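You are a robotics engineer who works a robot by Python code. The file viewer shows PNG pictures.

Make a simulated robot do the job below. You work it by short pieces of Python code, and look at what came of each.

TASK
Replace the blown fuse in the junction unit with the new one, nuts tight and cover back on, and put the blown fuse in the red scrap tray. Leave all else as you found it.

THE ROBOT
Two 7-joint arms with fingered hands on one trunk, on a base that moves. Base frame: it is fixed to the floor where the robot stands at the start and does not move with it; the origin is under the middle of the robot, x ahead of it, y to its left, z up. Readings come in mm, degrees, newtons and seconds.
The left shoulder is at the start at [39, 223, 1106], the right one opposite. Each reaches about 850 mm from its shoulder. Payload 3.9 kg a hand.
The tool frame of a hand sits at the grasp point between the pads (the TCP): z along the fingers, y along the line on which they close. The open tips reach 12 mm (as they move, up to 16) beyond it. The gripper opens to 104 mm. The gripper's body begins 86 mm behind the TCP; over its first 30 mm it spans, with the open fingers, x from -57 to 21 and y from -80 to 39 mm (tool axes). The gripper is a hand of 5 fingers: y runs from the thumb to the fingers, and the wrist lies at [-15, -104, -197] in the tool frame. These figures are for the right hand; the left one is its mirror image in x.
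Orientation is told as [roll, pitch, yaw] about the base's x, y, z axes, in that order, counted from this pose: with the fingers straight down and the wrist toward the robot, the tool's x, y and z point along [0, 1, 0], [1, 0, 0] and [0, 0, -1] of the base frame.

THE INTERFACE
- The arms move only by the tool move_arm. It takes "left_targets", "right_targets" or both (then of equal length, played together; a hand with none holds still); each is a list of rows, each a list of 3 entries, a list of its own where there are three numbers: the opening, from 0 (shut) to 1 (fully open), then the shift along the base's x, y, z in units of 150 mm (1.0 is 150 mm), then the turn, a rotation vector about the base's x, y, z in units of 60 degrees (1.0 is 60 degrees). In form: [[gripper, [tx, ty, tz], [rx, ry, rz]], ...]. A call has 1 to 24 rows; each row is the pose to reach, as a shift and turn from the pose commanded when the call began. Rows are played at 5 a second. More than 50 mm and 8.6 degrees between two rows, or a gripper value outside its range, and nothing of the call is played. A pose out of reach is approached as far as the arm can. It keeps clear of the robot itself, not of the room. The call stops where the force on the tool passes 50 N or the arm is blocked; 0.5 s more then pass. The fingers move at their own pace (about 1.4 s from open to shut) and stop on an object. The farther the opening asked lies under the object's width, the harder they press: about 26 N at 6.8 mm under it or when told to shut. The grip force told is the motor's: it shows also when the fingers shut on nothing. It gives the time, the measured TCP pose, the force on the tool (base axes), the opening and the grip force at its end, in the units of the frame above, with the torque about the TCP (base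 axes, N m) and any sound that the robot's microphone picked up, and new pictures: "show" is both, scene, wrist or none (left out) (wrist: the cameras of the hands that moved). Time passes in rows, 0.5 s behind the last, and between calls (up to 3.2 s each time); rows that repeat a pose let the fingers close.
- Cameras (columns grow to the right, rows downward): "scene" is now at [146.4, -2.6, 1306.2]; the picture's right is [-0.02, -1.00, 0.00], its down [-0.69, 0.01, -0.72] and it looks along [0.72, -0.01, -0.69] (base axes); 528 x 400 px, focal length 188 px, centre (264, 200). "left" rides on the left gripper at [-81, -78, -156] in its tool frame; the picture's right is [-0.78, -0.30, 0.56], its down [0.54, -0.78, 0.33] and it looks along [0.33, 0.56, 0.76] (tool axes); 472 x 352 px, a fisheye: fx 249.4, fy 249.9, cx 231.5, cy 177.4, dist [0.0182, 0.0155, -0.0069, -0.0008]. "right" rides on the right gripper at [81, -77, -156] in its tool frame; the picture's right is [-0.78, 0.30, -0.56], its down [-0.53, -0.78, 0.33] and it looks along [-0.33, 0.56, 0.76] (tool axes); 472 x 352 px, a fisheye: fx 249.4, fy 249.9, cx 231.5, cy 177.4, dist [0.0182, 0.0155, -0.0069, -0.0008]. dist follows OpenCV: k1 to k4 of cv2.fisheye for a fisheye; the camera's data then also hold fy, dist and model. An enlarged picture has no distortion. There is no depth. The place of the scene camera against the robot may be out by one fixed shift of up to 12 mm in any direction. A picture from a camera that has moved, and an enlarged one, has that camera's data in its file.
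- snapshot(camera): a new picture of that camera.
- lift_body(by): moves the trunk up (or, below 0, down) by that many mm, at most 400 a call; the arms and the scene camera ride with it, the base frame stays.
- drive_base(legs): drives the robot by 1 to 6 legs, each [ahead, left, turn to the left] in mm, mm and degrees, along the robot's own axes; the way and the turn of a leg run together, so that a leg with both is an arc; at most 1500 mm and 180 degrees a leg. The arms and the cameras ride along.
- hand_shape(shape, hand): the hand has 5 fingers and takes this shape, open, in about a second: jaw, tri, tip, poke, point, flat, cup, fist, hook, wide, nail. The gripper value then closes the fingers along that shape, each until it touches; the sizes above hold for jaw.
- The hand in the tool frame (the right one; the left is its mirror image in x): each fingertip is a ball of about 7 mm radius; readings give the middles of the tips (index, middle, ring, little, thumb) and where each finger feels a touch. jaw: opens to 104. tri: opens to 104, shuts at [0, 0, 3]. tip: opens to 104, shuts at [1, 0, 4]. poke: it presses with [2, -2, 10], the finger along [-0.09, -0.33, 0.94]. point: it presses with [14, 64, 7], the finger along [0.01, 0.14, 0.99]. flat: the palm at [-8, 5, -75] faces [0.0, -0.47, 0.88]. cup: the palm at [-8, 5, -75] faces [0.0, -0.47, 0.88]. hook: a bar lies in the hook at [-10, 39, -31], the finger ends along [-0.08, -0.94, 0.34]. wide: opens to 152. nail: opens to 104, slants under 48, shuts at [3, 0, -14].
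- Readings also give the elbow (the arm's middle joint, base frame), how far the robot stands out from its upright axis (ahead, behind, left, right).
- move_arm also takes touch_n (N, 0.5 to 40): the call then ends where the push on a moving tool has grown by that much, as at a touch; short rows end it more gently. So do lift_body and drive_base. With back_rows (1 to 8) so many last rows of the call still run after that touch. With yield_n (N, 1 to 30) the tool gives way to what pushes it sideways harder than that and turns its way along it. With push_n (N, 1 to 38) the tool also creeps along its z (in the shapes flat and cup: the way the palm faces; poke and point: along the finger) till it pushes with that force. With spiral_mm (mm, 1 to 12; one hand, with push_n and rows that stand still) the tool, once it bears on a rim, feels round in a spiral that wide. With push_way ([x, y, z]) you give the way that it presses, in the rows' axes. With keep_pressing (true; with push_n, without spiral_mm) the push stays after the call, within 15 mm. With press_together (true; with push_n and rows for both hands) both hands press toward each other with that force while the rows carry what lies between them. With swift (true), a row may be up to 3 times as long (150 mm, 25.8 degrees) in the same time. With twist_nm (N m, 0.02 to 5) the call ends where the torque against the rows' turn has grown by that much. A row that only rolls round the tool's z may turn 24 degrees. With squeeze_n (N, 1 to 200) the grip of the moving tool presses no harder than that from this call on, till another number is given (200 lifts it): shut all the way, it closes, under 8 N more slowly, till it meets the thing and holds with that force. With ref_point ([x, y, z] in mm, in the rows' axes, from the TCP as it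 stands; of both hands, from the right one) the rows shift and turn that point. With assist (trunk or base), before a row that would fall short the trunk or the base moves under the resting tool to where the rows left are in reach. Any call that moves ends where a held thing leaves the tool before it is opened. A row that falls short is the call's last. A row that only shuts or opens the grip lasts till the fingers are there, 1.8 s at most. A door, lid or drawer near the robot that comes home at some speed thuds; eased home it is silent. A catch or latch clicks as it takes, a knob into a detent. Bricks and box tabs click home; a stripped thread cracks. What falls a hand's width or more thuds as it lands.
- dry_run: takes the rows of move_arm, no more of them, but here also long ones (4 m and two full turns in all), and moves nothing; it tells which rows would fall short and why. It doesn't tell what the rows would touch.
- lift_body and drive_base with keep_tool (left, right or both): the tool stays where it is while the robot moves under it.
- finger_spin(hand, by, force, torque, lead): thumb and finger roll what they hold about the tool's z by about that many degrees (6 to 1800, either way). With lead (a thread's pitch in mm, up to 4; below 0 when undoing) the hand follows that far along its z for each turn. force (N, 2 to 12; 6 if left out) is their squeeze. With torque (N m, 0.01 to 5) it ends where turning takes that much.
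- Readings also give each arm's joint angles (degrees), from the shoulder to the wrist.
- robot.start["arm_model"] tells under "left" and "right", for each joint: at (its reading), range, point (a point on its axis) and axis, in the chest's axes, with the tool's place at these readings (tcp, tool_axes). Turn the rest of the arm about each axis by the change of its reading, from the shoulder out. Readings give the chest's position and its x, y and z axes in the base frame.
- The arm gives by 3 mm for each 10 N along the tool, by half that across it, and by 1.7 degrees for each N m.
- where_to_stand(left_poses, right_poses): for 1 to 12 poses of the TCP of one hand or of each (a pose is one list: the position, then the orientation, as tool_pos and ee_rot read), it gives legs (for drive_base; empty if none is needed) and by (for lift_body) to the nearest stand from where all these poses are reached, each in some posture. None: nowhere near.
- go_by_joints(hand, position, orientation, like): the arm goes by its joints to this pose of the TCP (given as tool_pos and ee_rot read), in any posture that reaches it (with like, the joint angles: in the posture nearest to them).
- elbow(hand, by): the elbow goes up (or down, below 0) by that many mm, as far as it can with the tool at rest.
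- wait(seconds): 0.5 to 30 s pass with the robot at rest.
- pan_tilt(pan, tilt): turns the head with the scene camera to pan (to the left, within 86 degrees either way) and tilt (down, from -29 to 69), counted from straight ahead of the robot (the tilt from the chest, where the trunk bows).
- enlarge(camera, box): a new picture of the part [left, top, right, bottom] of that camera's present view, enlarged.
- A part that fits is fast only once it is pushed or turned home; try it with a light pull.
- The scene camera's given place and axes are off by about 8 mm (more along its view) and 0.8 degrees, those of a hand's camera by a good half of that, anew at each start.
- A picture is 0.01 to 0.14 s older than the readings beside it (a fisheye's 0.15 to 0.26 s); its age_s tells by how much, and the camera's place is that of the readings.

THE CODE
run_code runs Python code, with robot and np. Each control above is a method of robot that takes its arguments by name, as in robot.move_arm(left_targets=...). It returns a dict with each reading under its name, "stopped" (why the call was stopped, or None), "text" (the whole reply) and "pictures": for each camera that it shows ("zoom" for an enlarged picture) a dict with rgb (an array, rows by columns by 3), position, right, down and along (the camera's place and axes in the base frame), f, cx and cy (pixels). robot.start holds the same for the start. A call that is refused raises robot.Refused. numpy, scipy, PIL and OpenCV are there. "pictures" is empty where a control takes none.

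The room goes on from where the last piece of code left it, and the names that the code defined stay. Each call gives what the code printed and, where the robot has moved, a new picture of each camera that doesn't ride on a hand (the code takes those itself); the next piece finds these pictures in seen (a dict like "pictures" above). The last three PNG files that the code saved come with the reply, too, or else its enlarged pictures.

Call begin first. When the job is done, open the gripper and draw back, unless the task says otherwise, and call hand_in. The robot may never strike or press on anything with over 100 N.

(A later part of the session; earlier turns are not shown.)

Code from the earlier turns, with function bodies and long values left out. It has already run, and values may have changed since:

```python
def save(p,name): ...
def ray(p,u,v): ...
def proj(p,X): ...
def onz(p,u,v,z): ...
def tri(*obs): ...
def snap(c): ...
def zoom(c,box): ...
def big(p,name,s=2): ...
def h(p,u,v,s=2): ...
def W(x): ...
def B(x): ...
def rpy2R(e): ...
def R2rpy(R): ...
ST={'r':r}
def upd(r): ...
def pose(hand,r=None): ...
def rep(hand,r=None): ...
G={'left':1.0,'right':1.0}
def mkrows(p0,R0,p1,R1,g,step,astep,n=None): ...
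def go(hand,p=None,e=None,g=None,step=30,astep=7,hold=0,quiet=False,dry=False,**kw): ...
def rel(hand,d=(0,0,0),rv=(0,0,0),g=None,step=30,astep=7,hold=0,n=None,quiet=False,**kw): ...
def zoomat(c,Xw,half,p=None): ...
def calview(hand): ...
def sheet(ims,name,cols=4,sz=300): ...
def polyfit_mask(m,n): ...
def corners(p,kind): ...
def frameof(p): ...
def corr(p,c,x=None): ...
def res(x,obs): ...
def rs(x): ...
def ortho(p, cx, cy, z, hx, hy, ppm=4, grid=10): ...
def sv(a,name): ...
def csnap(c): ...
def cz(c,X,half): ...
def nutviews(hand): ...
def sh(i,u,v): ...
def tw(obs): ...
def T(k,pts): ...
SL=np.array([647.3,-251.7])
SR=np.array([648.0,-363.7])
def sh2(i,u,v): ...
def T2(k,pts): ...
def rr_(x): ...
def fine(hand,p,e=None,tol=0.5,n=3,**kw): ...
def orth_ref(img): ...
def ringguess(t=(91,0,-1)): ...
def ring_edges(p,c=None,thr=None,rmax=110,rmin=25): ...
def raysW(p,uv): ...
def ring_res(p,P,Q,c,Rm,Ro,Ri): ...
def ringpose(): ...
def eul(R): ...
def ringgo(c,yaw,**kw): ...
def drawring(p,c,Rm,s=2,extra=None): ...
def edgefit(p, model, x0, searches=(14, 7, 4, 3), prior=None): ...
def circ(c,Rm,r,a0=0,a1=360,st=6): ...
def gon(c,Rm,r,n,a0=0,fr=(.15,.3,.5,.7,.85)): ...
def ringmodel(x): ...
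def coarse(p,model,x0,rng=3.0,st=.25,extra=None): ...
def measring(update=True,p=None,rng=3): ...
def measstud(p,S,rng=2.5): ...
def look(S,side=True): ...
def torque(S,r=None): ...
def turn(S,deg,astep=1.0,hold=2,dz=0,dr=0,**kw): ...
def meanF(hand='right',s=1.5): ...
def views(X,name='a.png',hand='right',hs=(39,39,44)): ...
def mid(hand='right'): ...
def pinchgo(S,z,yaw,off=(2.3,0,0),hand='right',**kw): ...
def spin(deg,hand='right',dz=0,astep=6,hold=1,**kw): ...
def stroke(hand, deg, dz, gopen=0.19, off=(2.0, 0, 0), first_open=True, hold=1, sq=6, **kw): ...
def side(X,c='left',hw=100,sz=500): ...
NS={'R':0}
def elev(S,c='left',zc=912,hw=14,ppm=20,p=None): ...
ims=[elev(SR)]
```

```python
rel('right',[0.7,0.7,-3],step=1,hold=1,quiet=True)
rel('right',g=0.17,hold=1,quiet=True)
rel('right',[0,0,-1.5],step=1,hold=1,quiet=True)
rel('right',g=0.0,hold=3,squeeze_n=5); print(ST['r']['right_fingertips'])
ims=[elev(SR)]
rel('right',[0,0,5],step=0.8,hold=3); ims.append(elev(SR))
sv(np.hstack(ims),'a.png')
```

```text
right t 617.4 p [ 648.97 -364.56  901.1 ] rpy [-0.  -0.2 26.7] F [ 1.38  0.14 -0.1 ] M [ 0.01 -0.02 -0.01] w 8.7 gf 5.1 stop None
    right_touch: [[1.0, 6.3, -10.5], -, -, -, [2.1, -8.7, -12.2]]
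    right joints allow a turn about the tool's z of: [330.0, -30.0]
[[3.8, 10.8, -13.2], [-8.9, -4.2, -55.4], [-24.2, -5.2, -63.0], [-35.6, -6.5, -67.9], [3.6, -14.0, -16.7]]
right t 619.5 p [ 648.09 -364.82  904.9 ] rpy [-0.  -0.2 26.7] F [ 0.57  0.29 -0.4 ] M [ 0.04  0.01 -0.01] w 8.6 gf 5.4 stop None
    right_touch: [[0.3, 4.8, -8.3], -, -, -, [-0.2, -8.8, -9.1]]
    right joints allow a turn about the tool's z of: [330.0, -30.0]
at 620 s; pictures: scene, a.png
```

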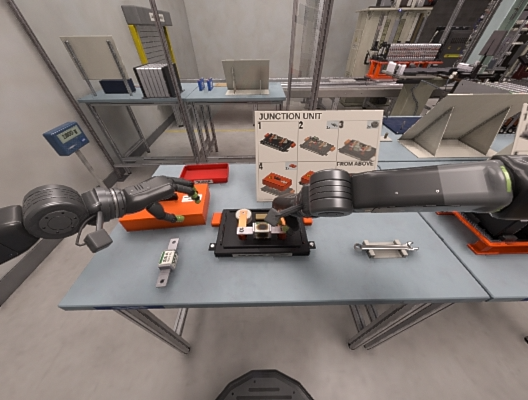

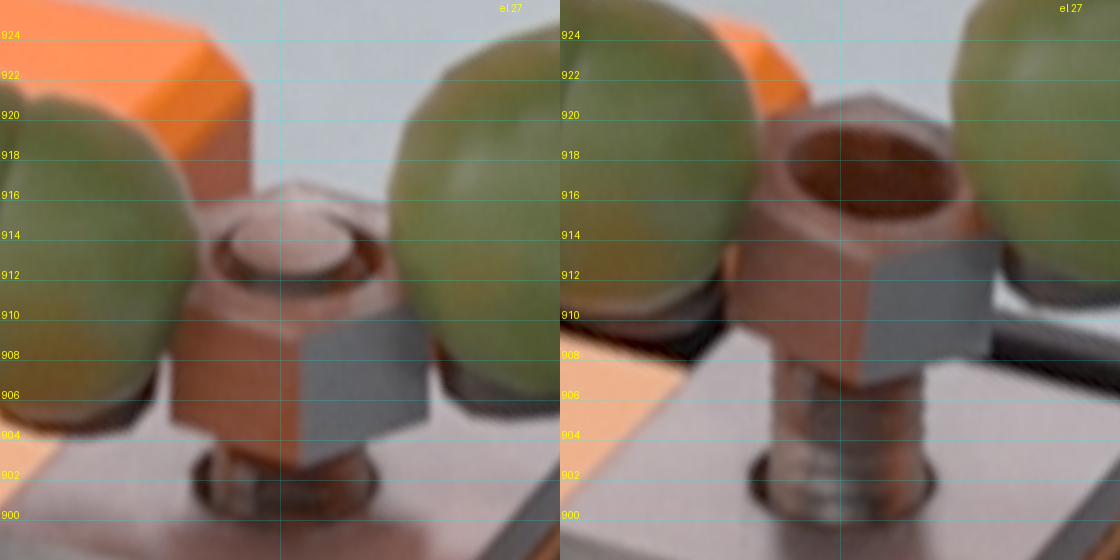

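```python
rel('right',[0,0,10],step=1.5,hold=1,quiet=True)
a=elev(SR,zc=920)
rel('right',[0,0,15],step=5,quiet=True)
PR=np.array([545,-490.])
pinchgo(PR,930,15,off=(1.8,0,0),step=12,astep=3)
pinchgo(PR,856,15,off=(1.8,0,0),step=8)
r=rel('right',[0,0,-18],step=1,touch_n=2.5)
sv(a,'b.png'); _=views([*PR,853])
```

```text
right t 626.2 p [ 546.73 -493.07  929.  ] rpy [-0.1  0.1 15.2] F [ 0.91 -0.41  0.4 ] M [-0.04 -0.01 -0.03] w 7.2 gf 5.2 stop None
    right_touch: [[-0.9, 5.3, -8.4], -, -, -, [-0.6, -7.8, -7.0]]
    right joints allow a turn about the tool's z of: [310.0, -30.0]
right t 628.6 p [ 544.3  -490.44  856.2 ] rpy [-0.1 -0.1 14.6] F [-0.23  0.21 -0.3 ] M [ 0.01  0.05 -0.02] w 7.2 gf 4.6 stop None
    right_touch: [[-1.4, 4.3, -7.6], -, -, -, [-1.1, -8.4, -8.3]]
    right joints allow a turn about the tool's z of: [310.0, -40.0]
right t 632.0 p [ 545.05 -491.21  845.7 ] rpy [-0.1 -0.1 14.8] F [0.29 0.64 0.4 ] M [ 0.01 -0.04  0.01] w 7.6 gf 5.1 stop stopped in row 15 (right hand): the force on the tool changed by as much as was asked; the commanded pose now lies on the row's line, as far along as the tool got
    right_touch: [[-0.5, 5.1, -9.5], -, -, -, [-0.7, -8.4, -8.7]]
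    right joints allow a turn about the tool's z of: [310.0, -40.0]
    stopped in row 15 (right hand): the force on the tool changed by as much as was asked; the commanded pose now lies on the row's line, as far along as the tool got
at 633 s; pictures: scene, b.png, a.png
```

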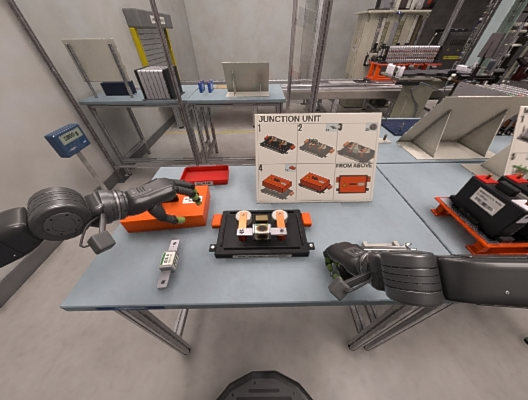

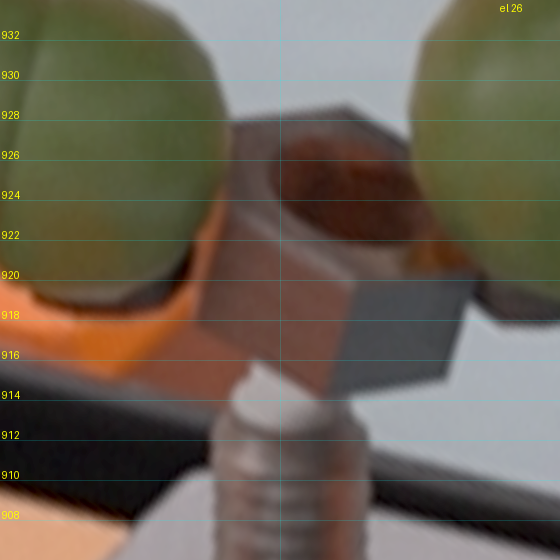

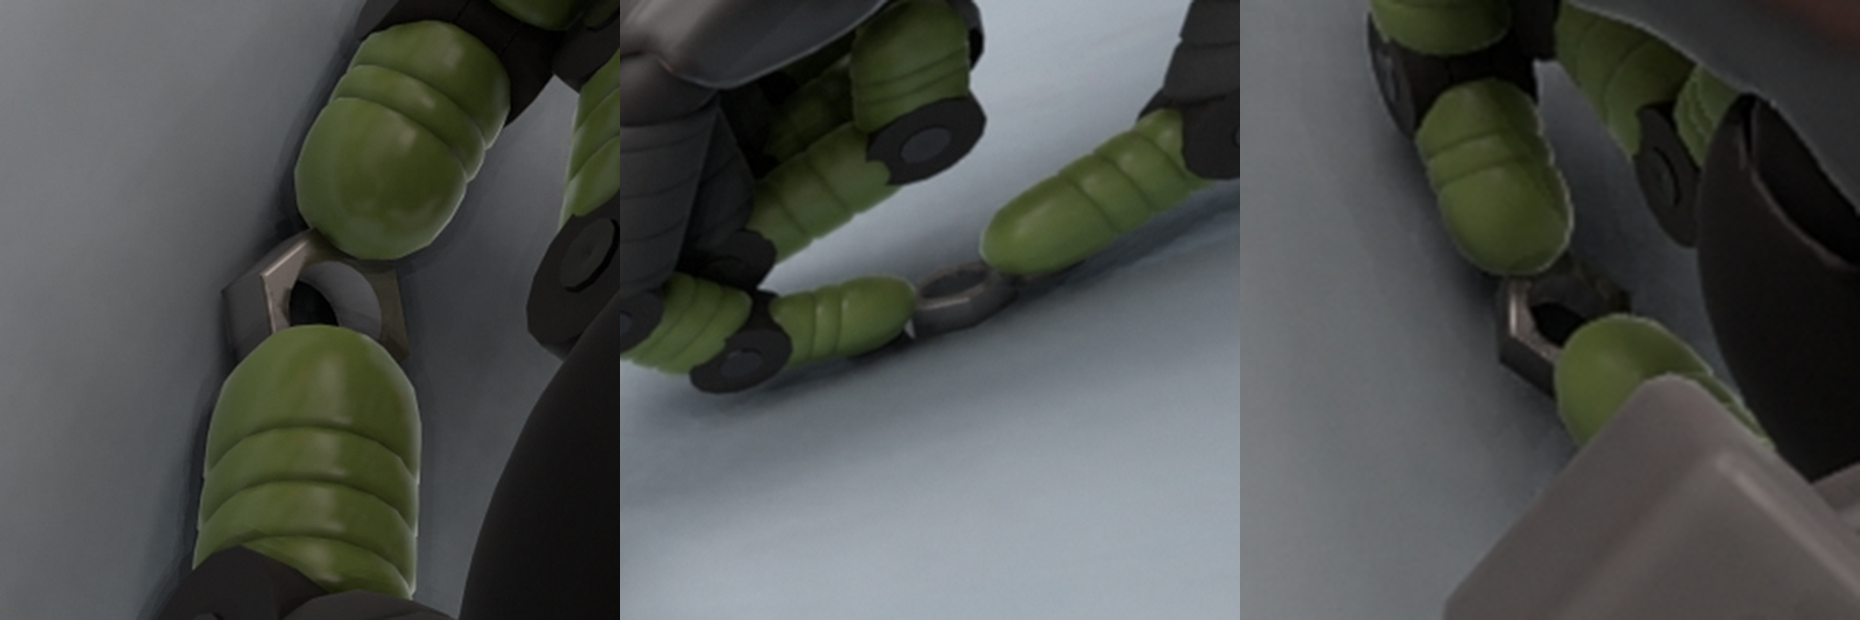

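```python
rel('right',g=0.2,hold=2)
rel('right',[0,0,25],step=5,quiet=True)
upd(robot.wait(seconds=.5)); p=cz('right',[*PR,853],39); zs=cz('scene',[*PR,853],44)
sv(np.hstack([ortho(p,*PR,856,16,16,16,5),ortho(zs,*PR,856,16,16,16,5)]),'a.png')
```

```text
right t 634.2 p [ 545.49 -490.97  845.9 ] rpy [-0.1 -0.1 14.8] F [ 0.76 -0.01 -0.4 ] M [-0.   -0.01  0.  ] w 21.5 gf 0.1 stop None
    right joints allow a turn about the tool's z of: [310.0, -40.0]
at 636 s; pictures: scene, a.png
```

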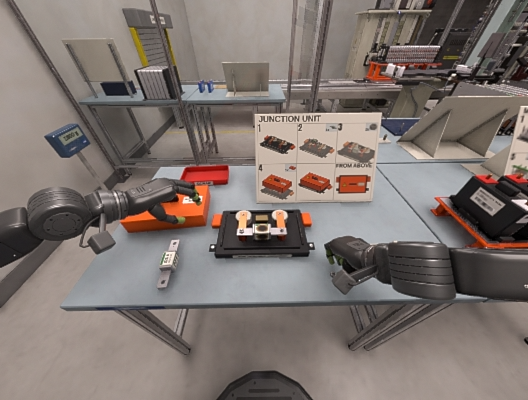

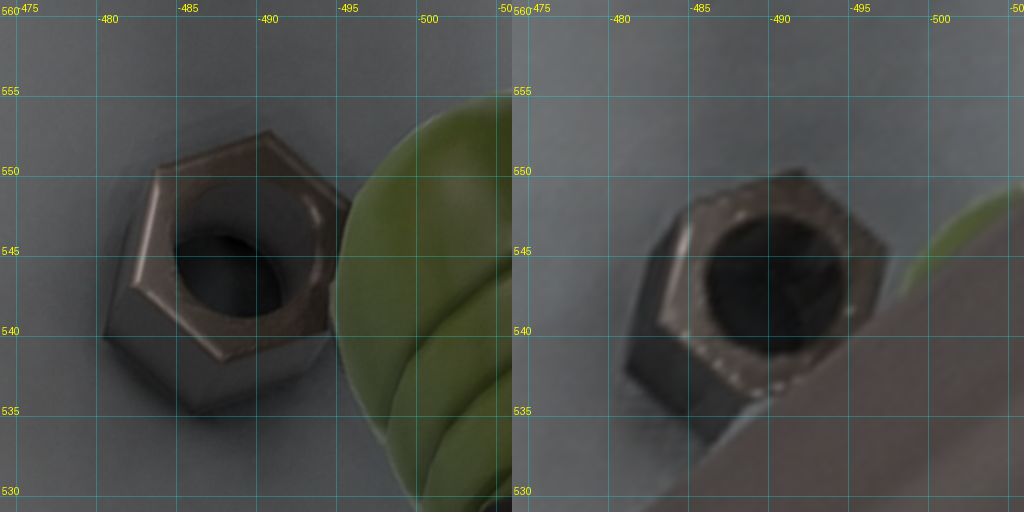

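```python
rel('right',[0,0,90],step=20,quiet=True)
go('right',[660,-500,975],[0,-30,40],step=20,astep=6)
go('left',[640,-150,985],[0,0,0],step=20,astep=6,quiet=True)
r=upd(robot.hand_shape(shape='nail',hand='left'))
rel('left',g=0.17,hold=3,quiet=True); print(ST['r']['left_fingertips'])
pinchgo(SL,950,36,hand='left',off=(1.8,0,0),step=20,quiet=True)
pinchgo(SL,912,36,hand='left',off=(1.8,0,0),step=8)
_=views([*SL,912],hand='left')
```

```text
right t 639.4 p [ 659.63 -499.39  976.  ] rpy [  0.4 -30.   40.2] F [ 0.72 -0.11 -0.7 ] M [ 0.02 -0.02  0.  ] w 21.5 gf 0.0 stop None
    right joints allow a turn about the tool's z of: [0.0, 0.0]
[[-2.8, 15.9, -14.3], [8.9, -3.5, -46.9], [24.5, -7.1, -56.0], [35.6, -7.9, -62.0], [-2.9, -17.1, -14.8]]
left t 648.9 p [ 645.33 -248.7   910.6 ] rpy [ 0.1 -0.1 36.1] F [ 0.05 -0.13  0.4 ] M [-0.03 -0.01  0.03] w 18.3 gf 0.1 stop None
    left joints allow a turn about the tool's z of: [260.0, -70.0]
at 649 s; pictures: scene, a.png
```

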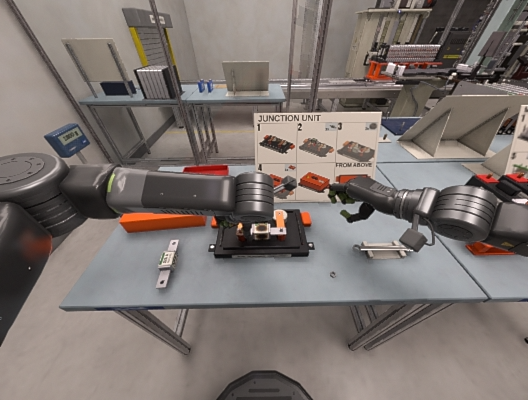

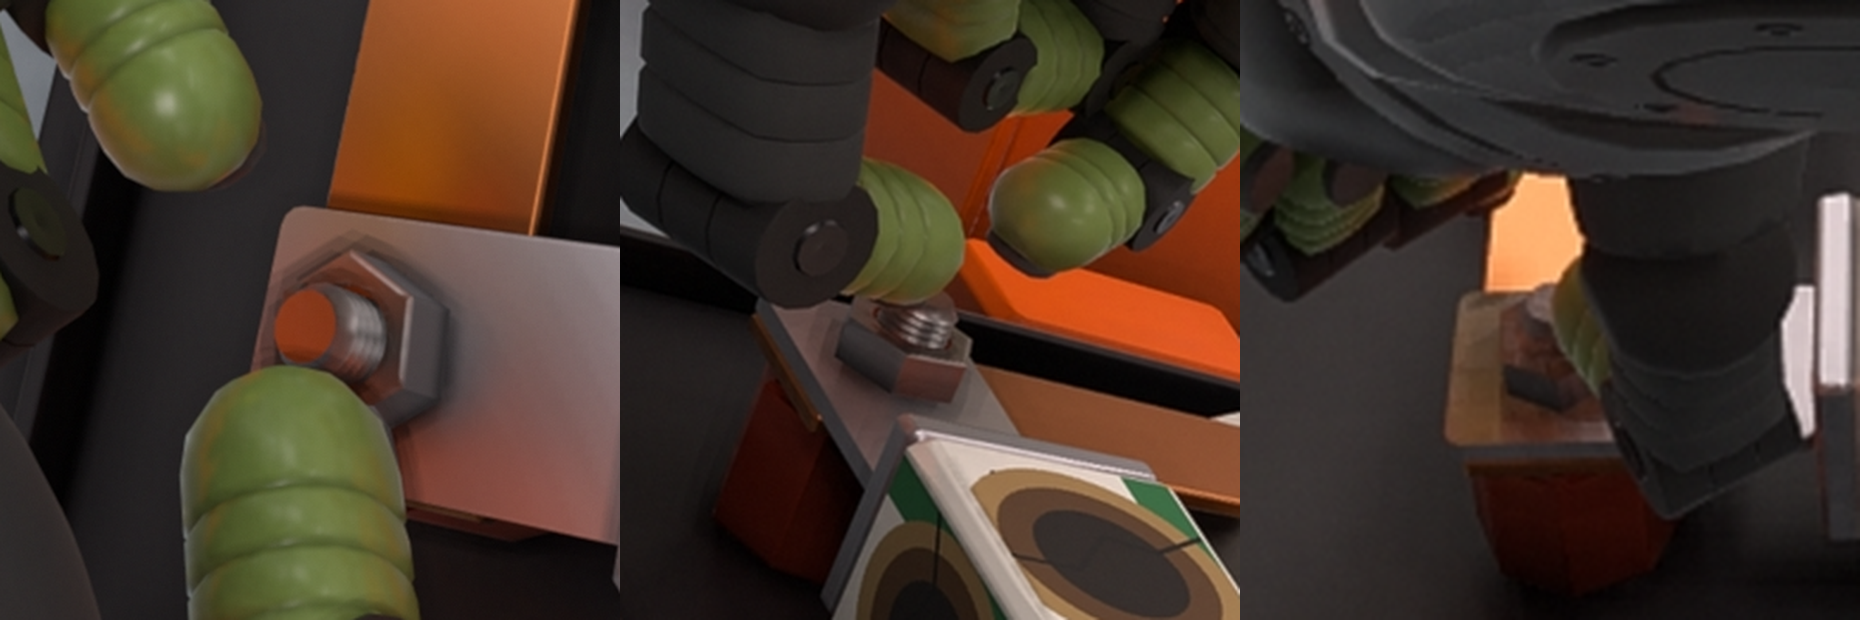

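```python
pinchgo(SL,906,-24,hand='left',off=(1.8,0,0),step=3,astep=7,hold=1,quiet=True)
pinchgo(SL,892,-24,hand='left',off=(1.8,0,0),step=1.0,touch_n=2.5)
ims=[elev(SL,'right')]
rel('left',[0,0,2.3],step=1,hold=1,quiet=True)
rel('left',g=0.0,hold=3,squeeze_n=8); print(ST['r']['left_fingertips'])
ims.append(elev(SL,'right'))
sv(np.hstack(ims),'b.png'); _=views([*SL,910],hand='left')
```

```text
left t 655.1 p [ 648.49 -249.24  895.  ] rpy [ -0.1  -0.2 -23.7] F [-0.09 -1.17  2.5 ] M [-0.03 -0.03 -0.08] w 18.3 gf 0.1 stop stopped in row 15 (left hand): the force on the tool changed by as much as was asked; the commanded pose now lies on the row's line, as far along as the tool got
    left_touch: [[-6.5, 11.4, -6.5], -, -, -, -]
    left joints allow a turn about the tool's z of: [200.0, -130.0]
    stopped in row 15 (left hand): the force on the tool changed by as much as was asked; the commanded pose now lies on the row's line, as far along as the tool got
left t 658.1 p [ 648.04 -249.26  897.7 ] rpy [ -0.   -0.1 -23.7] F [ 0.98 -0.99  1.6 ] M [ 0.02  0.02 -0.01] w 8.4 gf 8.0 stop None
    left_touch: [[-0.1, 5.2, -7.8], -, -, -, [-0.9, -6.5, -9.5]]
    left joints allow a turn about the tool's z of: [200.0, -130.0]
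[[-2.6, 10.4, -13.2], [8.4, -3.1, -57.4], [24.7, -7.2, -63.9], [36.7, -7.2, -70.0], [-2.8, -12.6, -16.1]]
at 659 s; pictures: scene, b.png, a.png
```

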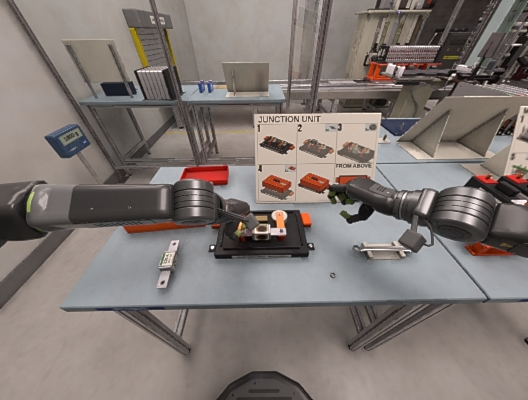

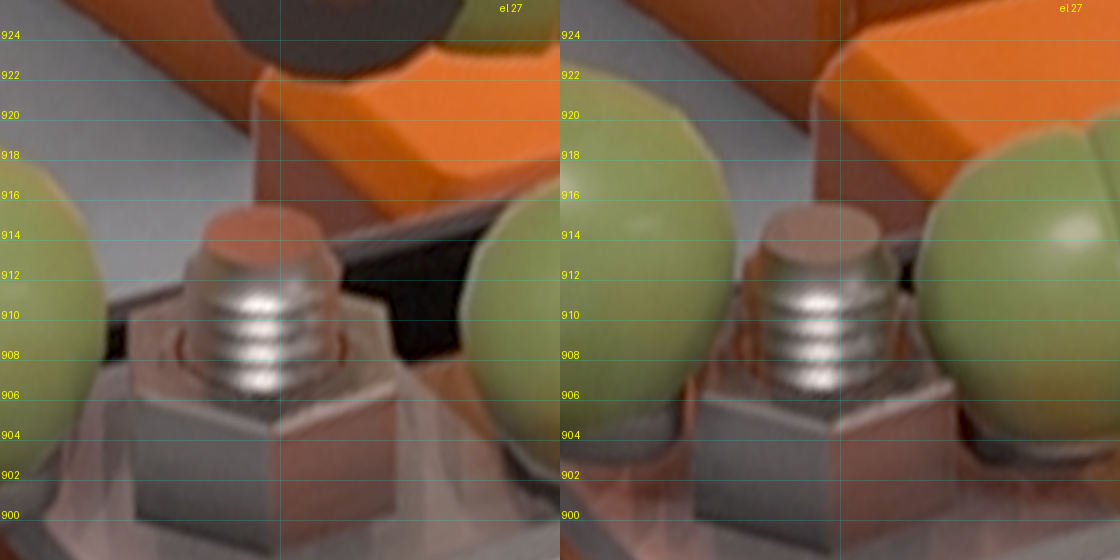

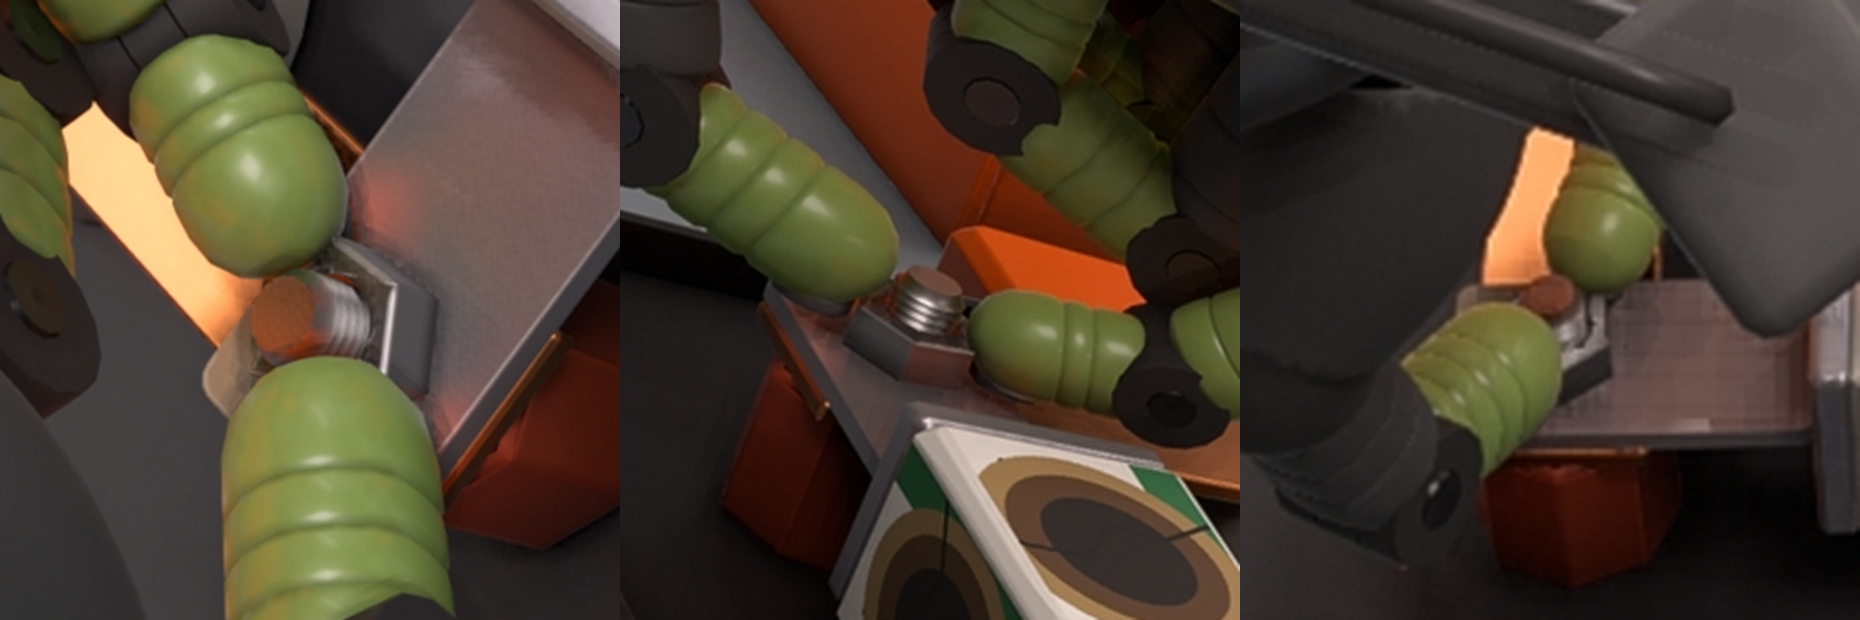

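```python
def spin(deg,hand='right',dz=0,astep=6,hold=1,off=(2.0,0,0),**kw):
    p_,R_=pose(hand); v=R_@(np.array(off,float)*([1,1,1] if hand=='right' else [-1,1,1]))
    return rel(hand,[0,0,dz],[0,0,deg],astep=astep,hold=hold,ref_point=B(v).tolist(),**kw)
ims=[]
for i in range(3):
    spin(16,'left',dz=0.15,astep=4,hold=3); ims.append(elev(SL,'right'))
sv(np.hstack(ims),'b.png')
```

```text
left t 660.2 p [ 647.33 -248.17  897.1 ] rpy [-0.1  0.1 -7.6] F [ 0.91 -0.41  0.6 ] M [-0.01  0.02  0.03] w 7.9 gf 8.0 stop None
    left_touch: [[-0.6, 4.7, -7.9], -, -, -, [-1.1, -8.2, -9.6]]
    left joints allow a turn about the tool's z of: [220.0, -110.0]
left t 661.7 p [ 648.04 -249.26  897.2 ] rpy [-0.3 -0.1  8.5] F [-0.02  2.86  2.6 ] M [-0.06  0.01 -0.04] w 8.0 gf 7.9 stop None
    left_touch: [[0.7, 5.0, -7.6], -, -, -, [-0.5, -8.1, -10.6]]
    left joints allow a turn about the tool's z of: [240.0, -120.0]
left t 663.2 p [ 646.08 -248.49  898.8 ] rpy [-0.1 -0.2 24.2] F [-0.57  3.11  3.6 ] M [-0.01  0.03 -0.02] w 8.0 gf 8.3 stop None
    left_touch: [[0.0, 4.7, -7.5], -, -, -, [-1.0, -7.6, -9.8]]
    left joints allow a turn about the tool's z of: [250.0, -80.0]
at 663 s; pictures: scene, b.png
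```

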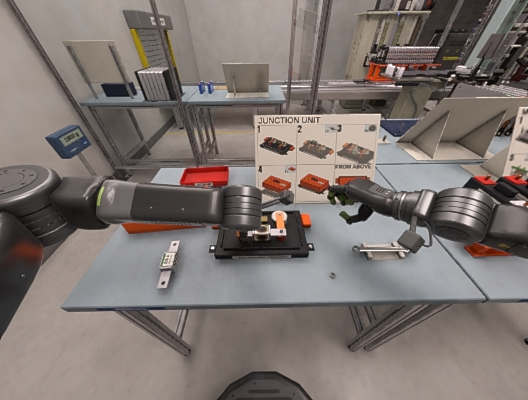

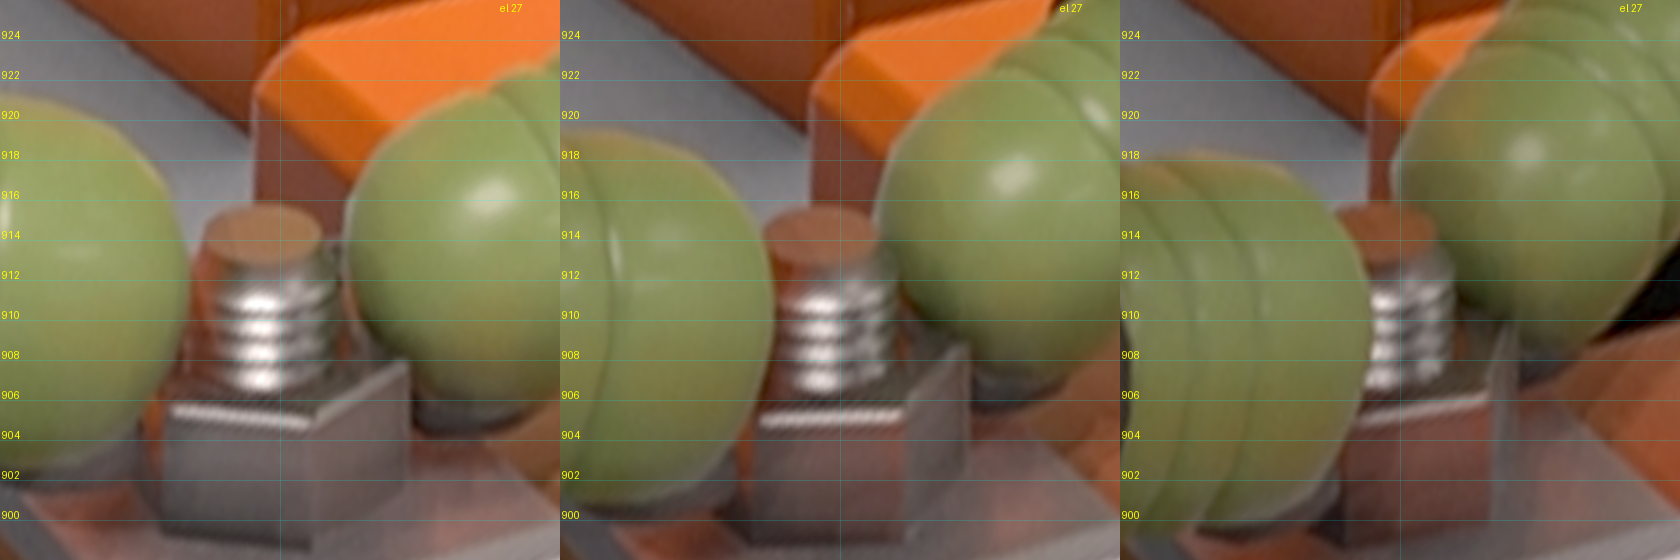

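```python
rel('left',[0,0.8,0.5],hold=1,quiet=True)
NS['L']=0; ims=[]
for i in range(24):
    r=stroke('left',60,1.25/6*(1 if i<20 else 0)); NS['L']+=1
    if r['stopped']: break
    if i in (7,20,23): ims.append(elev(SL,'right'))
sv(np.hstack(ims),'a.png'); print(NS)
```

```text
p [ 645.74 -246.58  900.4 ] yaw 24.3 F [-0.35  4.33  1.5 ] Mz -0.02 w 7.2 [-3.6, 10.1, -13.1] [-2.3, -12.7, -15.8] [[-2.1, 5.3, -6.9], None, None, None, [-2.5, -7.6, -9.1]] None []
p [ 645.98 -247.02  900.8 ] yaw 24.3 F [-0.53  1.99  2.6 ] Mz 0.0 w 7.2 [-3.6, 10.1, -13.1] [-1.2, -12.7, -14.3] [[-0.3, 4.8, -7.9], None, None, None, [-4.7, -8.3, -9.3]] None []
p [ 645.92 -246.66  900.8 ] yaw 24.3 F [1.36 1.8  2.3 ] Mz 0.0 w 7.0 [-3.6, 10.1, -13.1] [-1.2, -12.7, -14.3] [[-0.7, 5.0, -7.1], None, None, None, [-4.9, -8.0, -9.3]] None []
p [ 645.65 -246.54  900.8 ] yaw 24.3 F [-0.28  2.54  4.7 ] Mz -0.01 w 8.0 [-3.5, 11.2, -12.9] [-1.9, -12.3, -15.1] [[-2.5, 5.4, -8.2], None, None, None, [-5.3, -8.0, -8.9]] None []
p [ 645.95 -247.33  900.4 ] yaw 24.6 F [0.3  2.61 2.9 ] Mz -0.02 w 7.4 [-3.8, 9.3, -12.9] [-1.9, -12.3, -15.1] [[-0.2, 5.3, -6.7], None, None, None, [-2.6, -7.9, -9.1]] None []
p [ 645.68 -247.21  900.  ] yaw 24.3 F [-0.6  2.8  3.3] Mz 0.0 w 8.4 [-3.2, 10.6, -13.5] [-1.9, -12.3, -15.1] [[-0.9, 6.1, -7.9], None, None, None, [-4.3, -7.3, -8.2]] None []
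p [ 645.56 -247.7   900.3 ] yaw 24.2 F [-0.75  1.98  2.4 ] Mz 0.0 w 7.8 [-3.5, 10.1, -12.9] [-1.9, -12.3, -15.1] [[-2.3, 4.2, -7.7], None, None, None, [-5.3, -9.2, -9.3]] None []
p [ 645.72 -248.32  900.6 ] yaw 24.2 F [-0.31  2.23  4.5 ] Mz -0.01 w 8.0 [-4.3, 10.7, -13.3] [-2.2, -12.8, -14.8] [[-1.3, 5.6, -7.8], None, None, None, [-4.7, -8.2, -8.8]] None []
p [ 645.45 -248.2   900.3 ] yaw 24.8 F [-0.91  1.62  2.5 ] Mz -0.01 w 8.3 [-2.8, 11.7, -12.4] [-2.5, -13.0, -15.8] [[-1.6, 6.2, -7.7], None, None, None, [-5.2, -7.2, -9.6]] None []
p [ 645.76 -248.23  900.6 ] yaw 24.4 F [-1.21  2.19  3.5 ] Mz -0.03 w 7.9 [-2.8, 11.7, -12.4] [-2.4, -13.7, -16.3] [[-0.6, 6.5, -8.8], None, None, None, [-4.9, -8.8, -8.8]] None []
p [ 645.39 -247.84  900.5 ] yaw 24.4 F [-1.03  2.33  2.5 ] Mz 0.0 w 8.2 [-4.5, 10.4, -12.2] [-2.4, -13.7, -16.3] [[-2.2, 5.6, -7.9], None, None, None, [-4.9, -8.2, -10.2]] None []
p [ 645.61 -247.84  900.9 ] yaw 24.3 F [-0.34  1.91  3.5 ] Mz 0.0 w 7.7 [-3.2, 9.9, -13.3] [-2.4, -13.7, -16.3] [[-2.1, 4.9, -8.1], None, None, None, [-4.5, -8.2, -9.2]] None []
p [ 645.59 -248.37  900.7 ] yaw 24.5 F [-0.79  2.88  3.4 ] Mz -0.03 w 8.7 [-3.0, 11.2, -13.7] [-2.4, -13.7, -16.3] [[-0.6, 6.2, -7.7], None, None, None, [-2.6, -7.3, -9.6]] None []
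p [ 649.13 -248.55  900.4 ] yaw -35.5 F [ 1.82 -1.81  0.8 ] Mz 0.02 w 8.9 [-3.0, 11.4, -12.7] [-2.7, -12.7, -16.1] [[-1.7, 5.8, -7.3], None, None, None, [-0.9, -6.9, -9.6]] stopped in row 14 (left hand): the held thing left the tool; the commanded pose is now the measured one []
{'R': 35, 'L': 14}
at 753 s; pictures: scene, a.png
```

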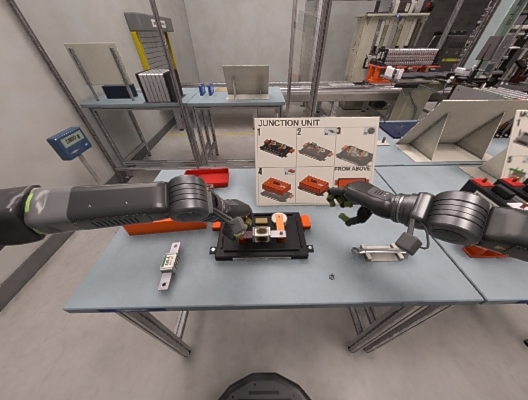

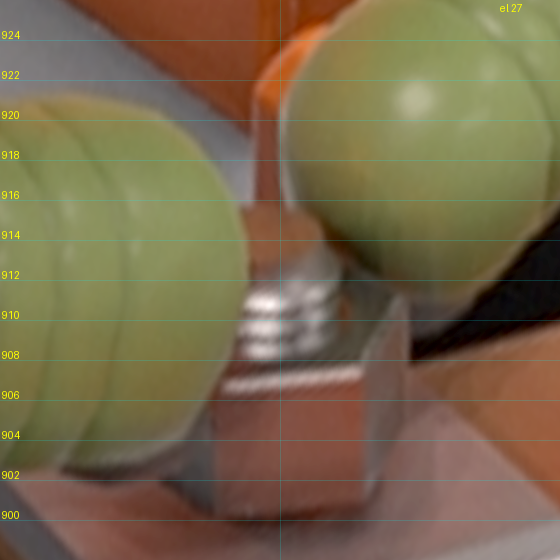

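```python
sv(elev(SL,'right'),'b.png'); _=views([*SL,910],hand='left'); rep('left')
```

```text
left t 753.8 p [ 649.13 -248.55  900.5 ] rpy [ -0.1   0.4 -35.5] F [ 1.77 -0.69 -0.3 ] M [0.03 0.01 0.  ] w 8.8 gf 5.7 stop None
    left_touch: [[-2.3, 5.9, -7.4], -, -, -, [-0.8, -7.3, -8.3]]
at 754 s; pictures: scene, b.png, a.png
```

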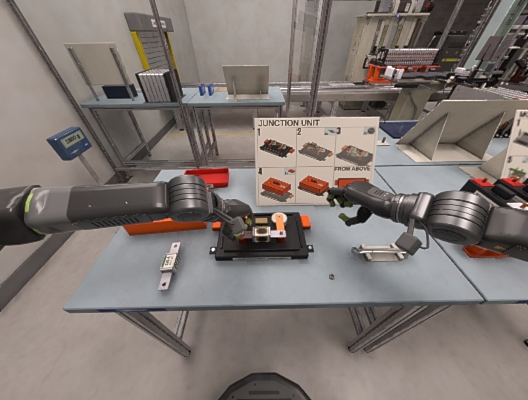

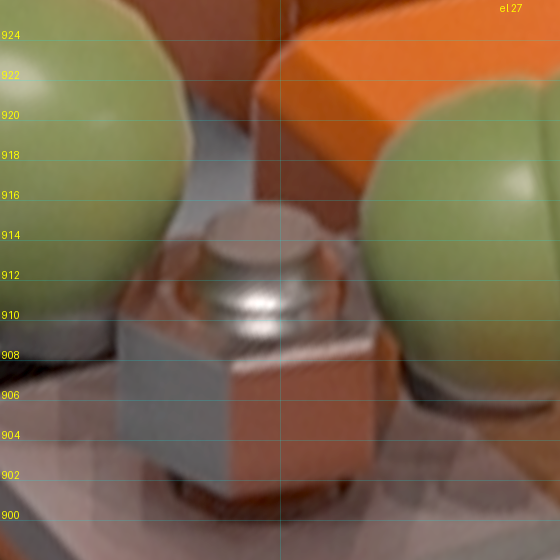

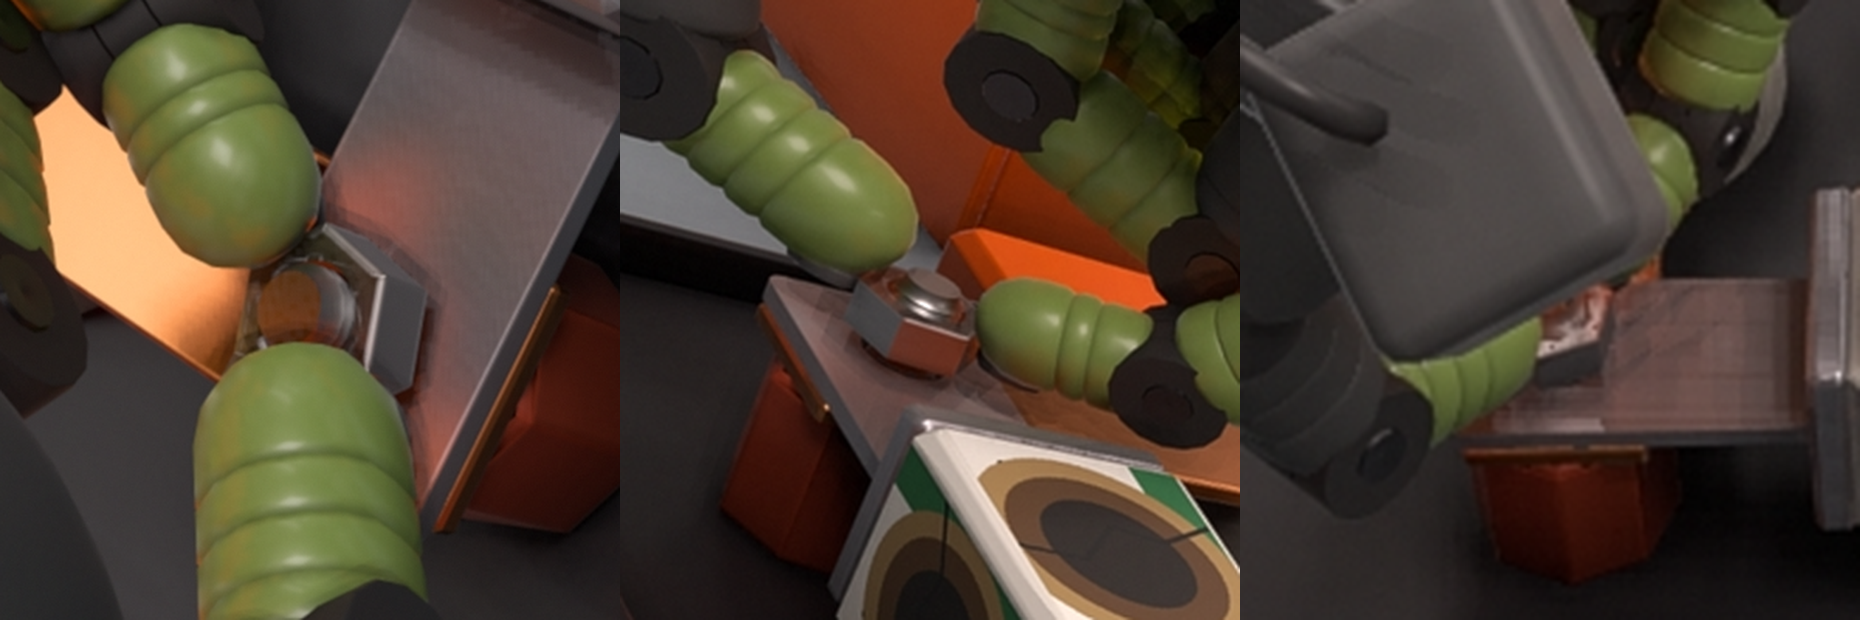

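```python
spin(60,'left',dz=-0.5,astep=7.5,quiet=True)
ims=[]
for i in range(11):
    r=stroke('left',60,0.12); NS['L']+=1
    if r['stopped']: break
rel('left',g=0.19,hold=1,quiet=True); spin(-60,'left',astep=7.5)
sv(elev(SL,'right'),'b.png'); _=views([*SL,910],hand='left'); print(NS)
```

```text
p [ 645.7  -247.88  902.8 ] yaw 24.3 F [-2.78  2.35  3.4 ] Mz -0.02 w 8.1 [-4.1, 9.5, -13.7] [-2.4, -13.0, -15.3] [[-1.6, 5.1, -7.7], None, None, None, [-3.9, -8.1, -9.2]] None []
p [ 649.18 -248.68  901.1 ] yaw -35.4 F [ 2.23 -0.9   0.7 ] Mz -0.01 w 8.0 [-3.7, 10.9, -13.2] [-3.5, -12.4, -15.6] [[-1.7, 5.3, -7.6], None, None, None, [-3.2, -7.8, -9.3]] stopped in row 12 (left hand): the held thing left the tool; the commanded pose is now the measured one []
left t 771.3 p [ 650.36 -251.41  904.9 ] rpy [ -0.2  -0.7 -95.7] F [-0.49  2.08  6.1 ] M [-0.21  0.03 -0.05] w 20.2 gf 0.1 stop None
    left_touch: [[-1.0, 32.6, -12.3], -, -, -, -]
    left joints allow a turn about the tool's z of: [130.0, -200.0]
{'R': 35, 'L': 16}
at 772 s; pictures: scene, b.png, a.png
```

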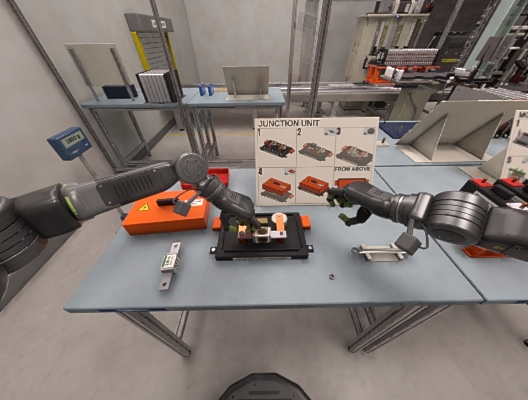

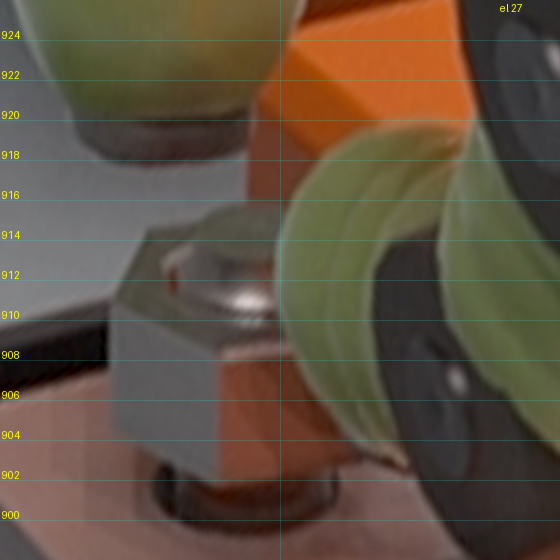

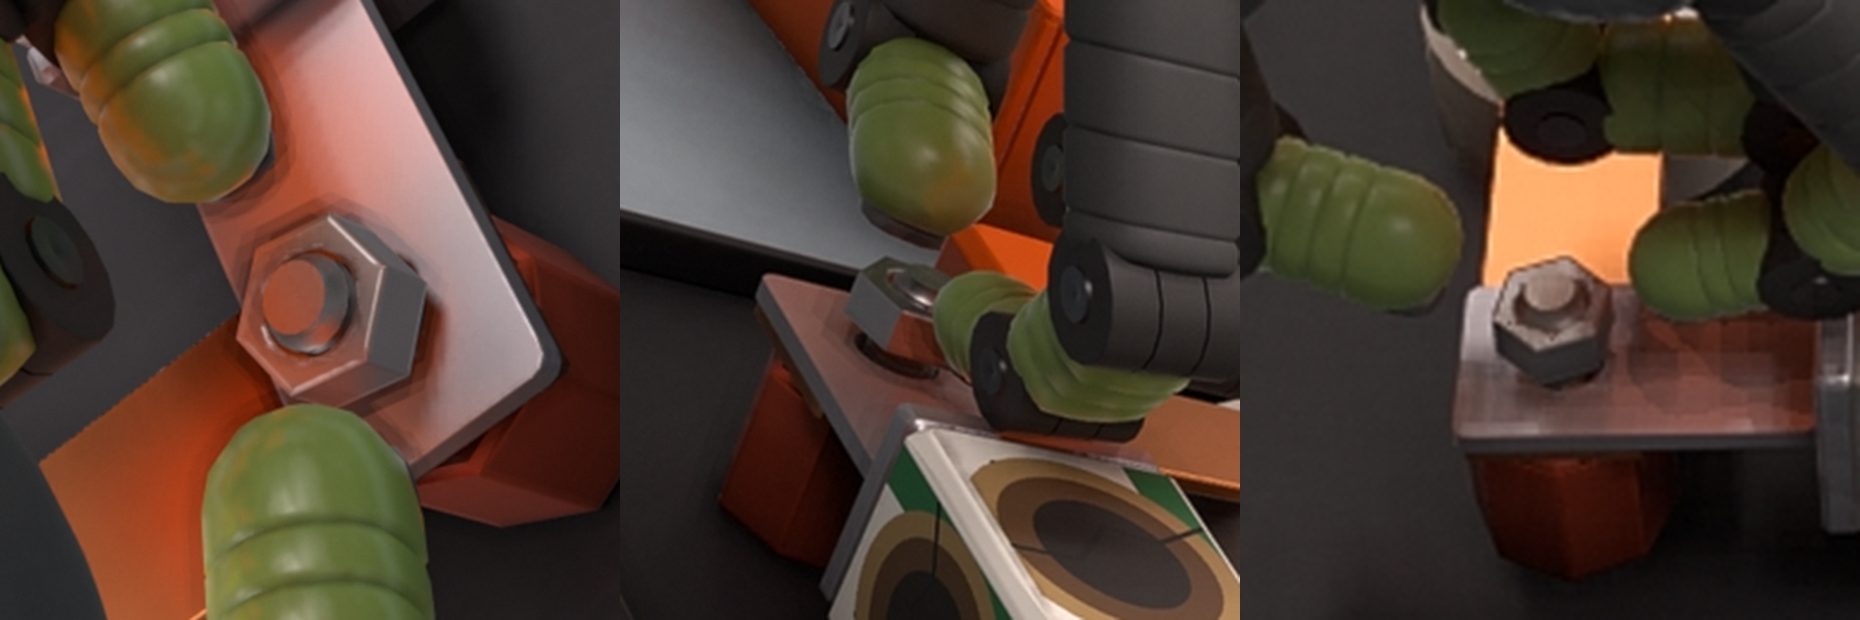

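```python
rel('left',[0,0,12],step=2,quiet=True)
spin(60,'left',astep=7,quiet=True)
pinchgo(SL+[0.3,0.8],900.3,-36,hand='left',off=(2,0,0),step=2,hold=2,touch_n=4)
def yawof(hand): return R2rpy(pose(hand)[1])[2]
def spinto(hand,yaw,**kw):
    d=yaw-yawof(hand)
    if abs(d)<0.8: return ST['r']
    return spin(d,hand,astep=7.9,quiet=True,**kw)
def stroke2(hand,y0,y1,dz,gopen=0.19,sq=6,**kw):
    if G[hand]!=gopen: rel(hand,g=gopen,quiet=True)
    r=spinto(hand,y0,hold=0)
    if r['stopped']: return r
    r=rel(hand,g=0.0,hold=1,squeeze_n=sq,quiet=True)
    r=spinto(hand,y1,dz=dz,**kw)
    p_,R_=pose(hand); f=r[hand+'_fingertips']; hs=[l for l in r['text'].split('\n') if 'heard' in l]
    print('p',p_,'yaw %.1f'%R2rpy(R_)[2],'F',W(r[hand+'_wrist_force']),'Mz',r[hand+'_moment'][2],'w',r[hand+'_grip_width'],f[0],f[4],[t for t in (r.get(hand+'_touch') or []) if t],hs)
    return r
sv(elev(SL,'right'),'b.png')
```

```text
left t 777.7 p [ 649.16 -250.43  900.2 ] rpy [ -0.1  -0.1 -35.9] F [0.29 0.64 0.9 ] M [0.01 0.03 0.03] w 19.7 gf 0.0 stop None
    left joints allow a turn about the tool's z of: [190.0, -140.0]
at 778 s; pictures: scene, b.png
```

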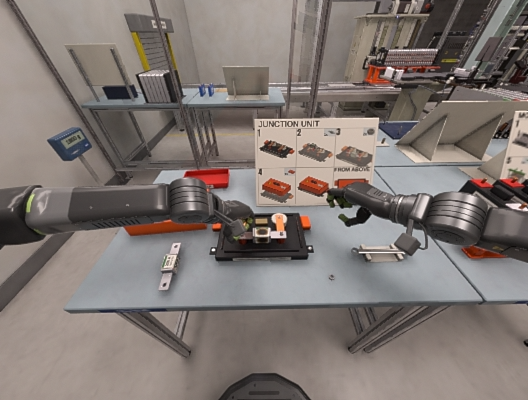

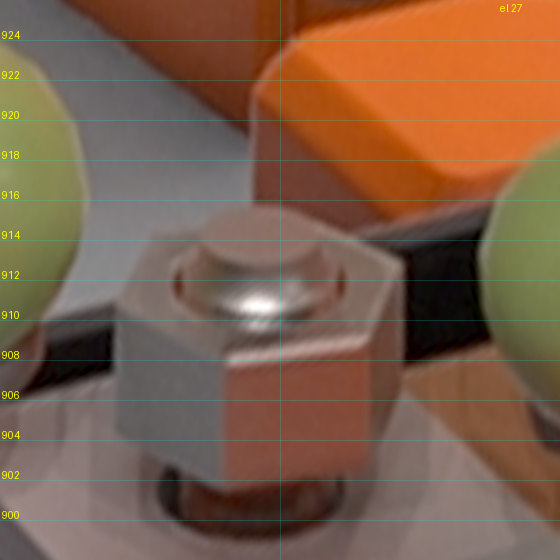

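```python
for i in range(10):
    r=stroke2('left',-36,24,0.12); NS['L']+=1
    if r['stopped']: break
rel('left',g=0.19,hold=1,quiet=True); spinto('left',-36,hold=2); rep('left')
sv(elev(SL,'right'),'b.png'); _=views([*SL,910],hand='left'); print(NS)
```

```text
p [ 645.93 -249.08  901.4 ] yaw 23.8 F [1.02 2.5  0.9 ] Mz 0.01 w 8.4 [-3.0, 11.2, -12.7] [-2.6, -13.0, -15.5] [[-0.4, 5.8, -7.7], [-3.3, -8.0, -9.8]] []
p [ 646.36 -249.82  901.  ] yaw 24.0 F [-0.47  1.64  2.  ] Mz 0.01 w 8.0 [-4.2, 10.9, -13.2] [-2.6, -13.0, -17.0] [[0.1, 6.6, -8.5], [-3.4, -8.4, -9.8]] []
p [ 646.87 -249.17  901.1 ] yaw 24.1 F [0.98 2.41 2.1 ] Mz -0.01 w 8.1 [-3.6, 10.9, -13.2] [-1.2, -12.7, -15.6] [[-0.4, 6.4, -7.7], [-2.3, -7.9, -10.2]] []
p [ 645.35 -250.35  902.1 ] yaw 23.9 F [0.03 2.73 3.1 ] Mz -0.02 w 8.8 [-2.2, 11.0, -13.3] [-1.8, -12.8, -16.0] [[0.3, 6.7, -7.8], [-2.4, -6.6, -10.2]] []
p [ 646.96 -249.21  902.1 ] yaw 23.8 F [2.12 1.78 3.  ] Mz -0.02 w 8.4 [-2.6, 11.3, -12.7] [-2.1, -13.1, -16.0] [[0.4, 5.9, -8.3], [-2.8, -8.0, -11.6]] []
p [ 646.24 -249.11  902.3 ] yaw 23.8 F [2.57 3.01 3.3 ] Mz -0.01 w 8.6 [-2.3, 11.6, -13.1] [-1.9, -12.5, -16.4] [[-0.1, 5.6, -8.3], [-4.0, -8.9, -10.0]] []
p [ 645.89 -248.18  901.8 ] yaw 24.0 F [3.4  1.21 0.4 ] Mz 0.01 w 7.9 [-3.4, 11.2, -12.4] [-3.2, -13.2, -15.6] [[0.4, 6.0, -7.6], [-2.2, -7.5, -9.8]] []
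p [ 646.31 -248.48  902.1 ] yaw 23.9 F [2.52 1.93 2.7 ] Mz -0.01 w 8.2 [-2.7, 11.4, -12.8] [-1.5, -13.1, -17.2] [[-0.2, 6.2, -9.4], [-1.8, -7.4, -10.4]] []
p [ 645.12 -250.14  901.  ] yaw 23.9 F [-0.24  2.63  2.2 ] Mz -0.03 w 8.6 [-4.5, 10.6, -12.7] [-2.6, -13.3, -15.9] [[0.1, 6.3, -8.7], [-1.5, -7.4, -9.8]] []
p [ 646.36 -249.82  903.2 ] yaw 24.1 F [0.73 3.07 2.5 ] Mz -0.01 w 9.0 [-3.8, 11.0, -13.7] [-2.7, -12.9, -16.0] [[0.0, 6.5, -8.6], [-0.9, -7.6, -10.1]] []
left t 854.2 p [ 649.59 -248.98  900.8 ] rpy [  0.1   0.  -35.9] F [-0.58 -0.07  0.3 ] M [-0.01 -0.    0.03] w 20.1 gf 0.0 stop None
    left joints allow a turn about the tool's z of: [190.0, -140.0]
{'R': 35, 'L': 26}
at 855 s; pictures: scene, b.png, a.png
```

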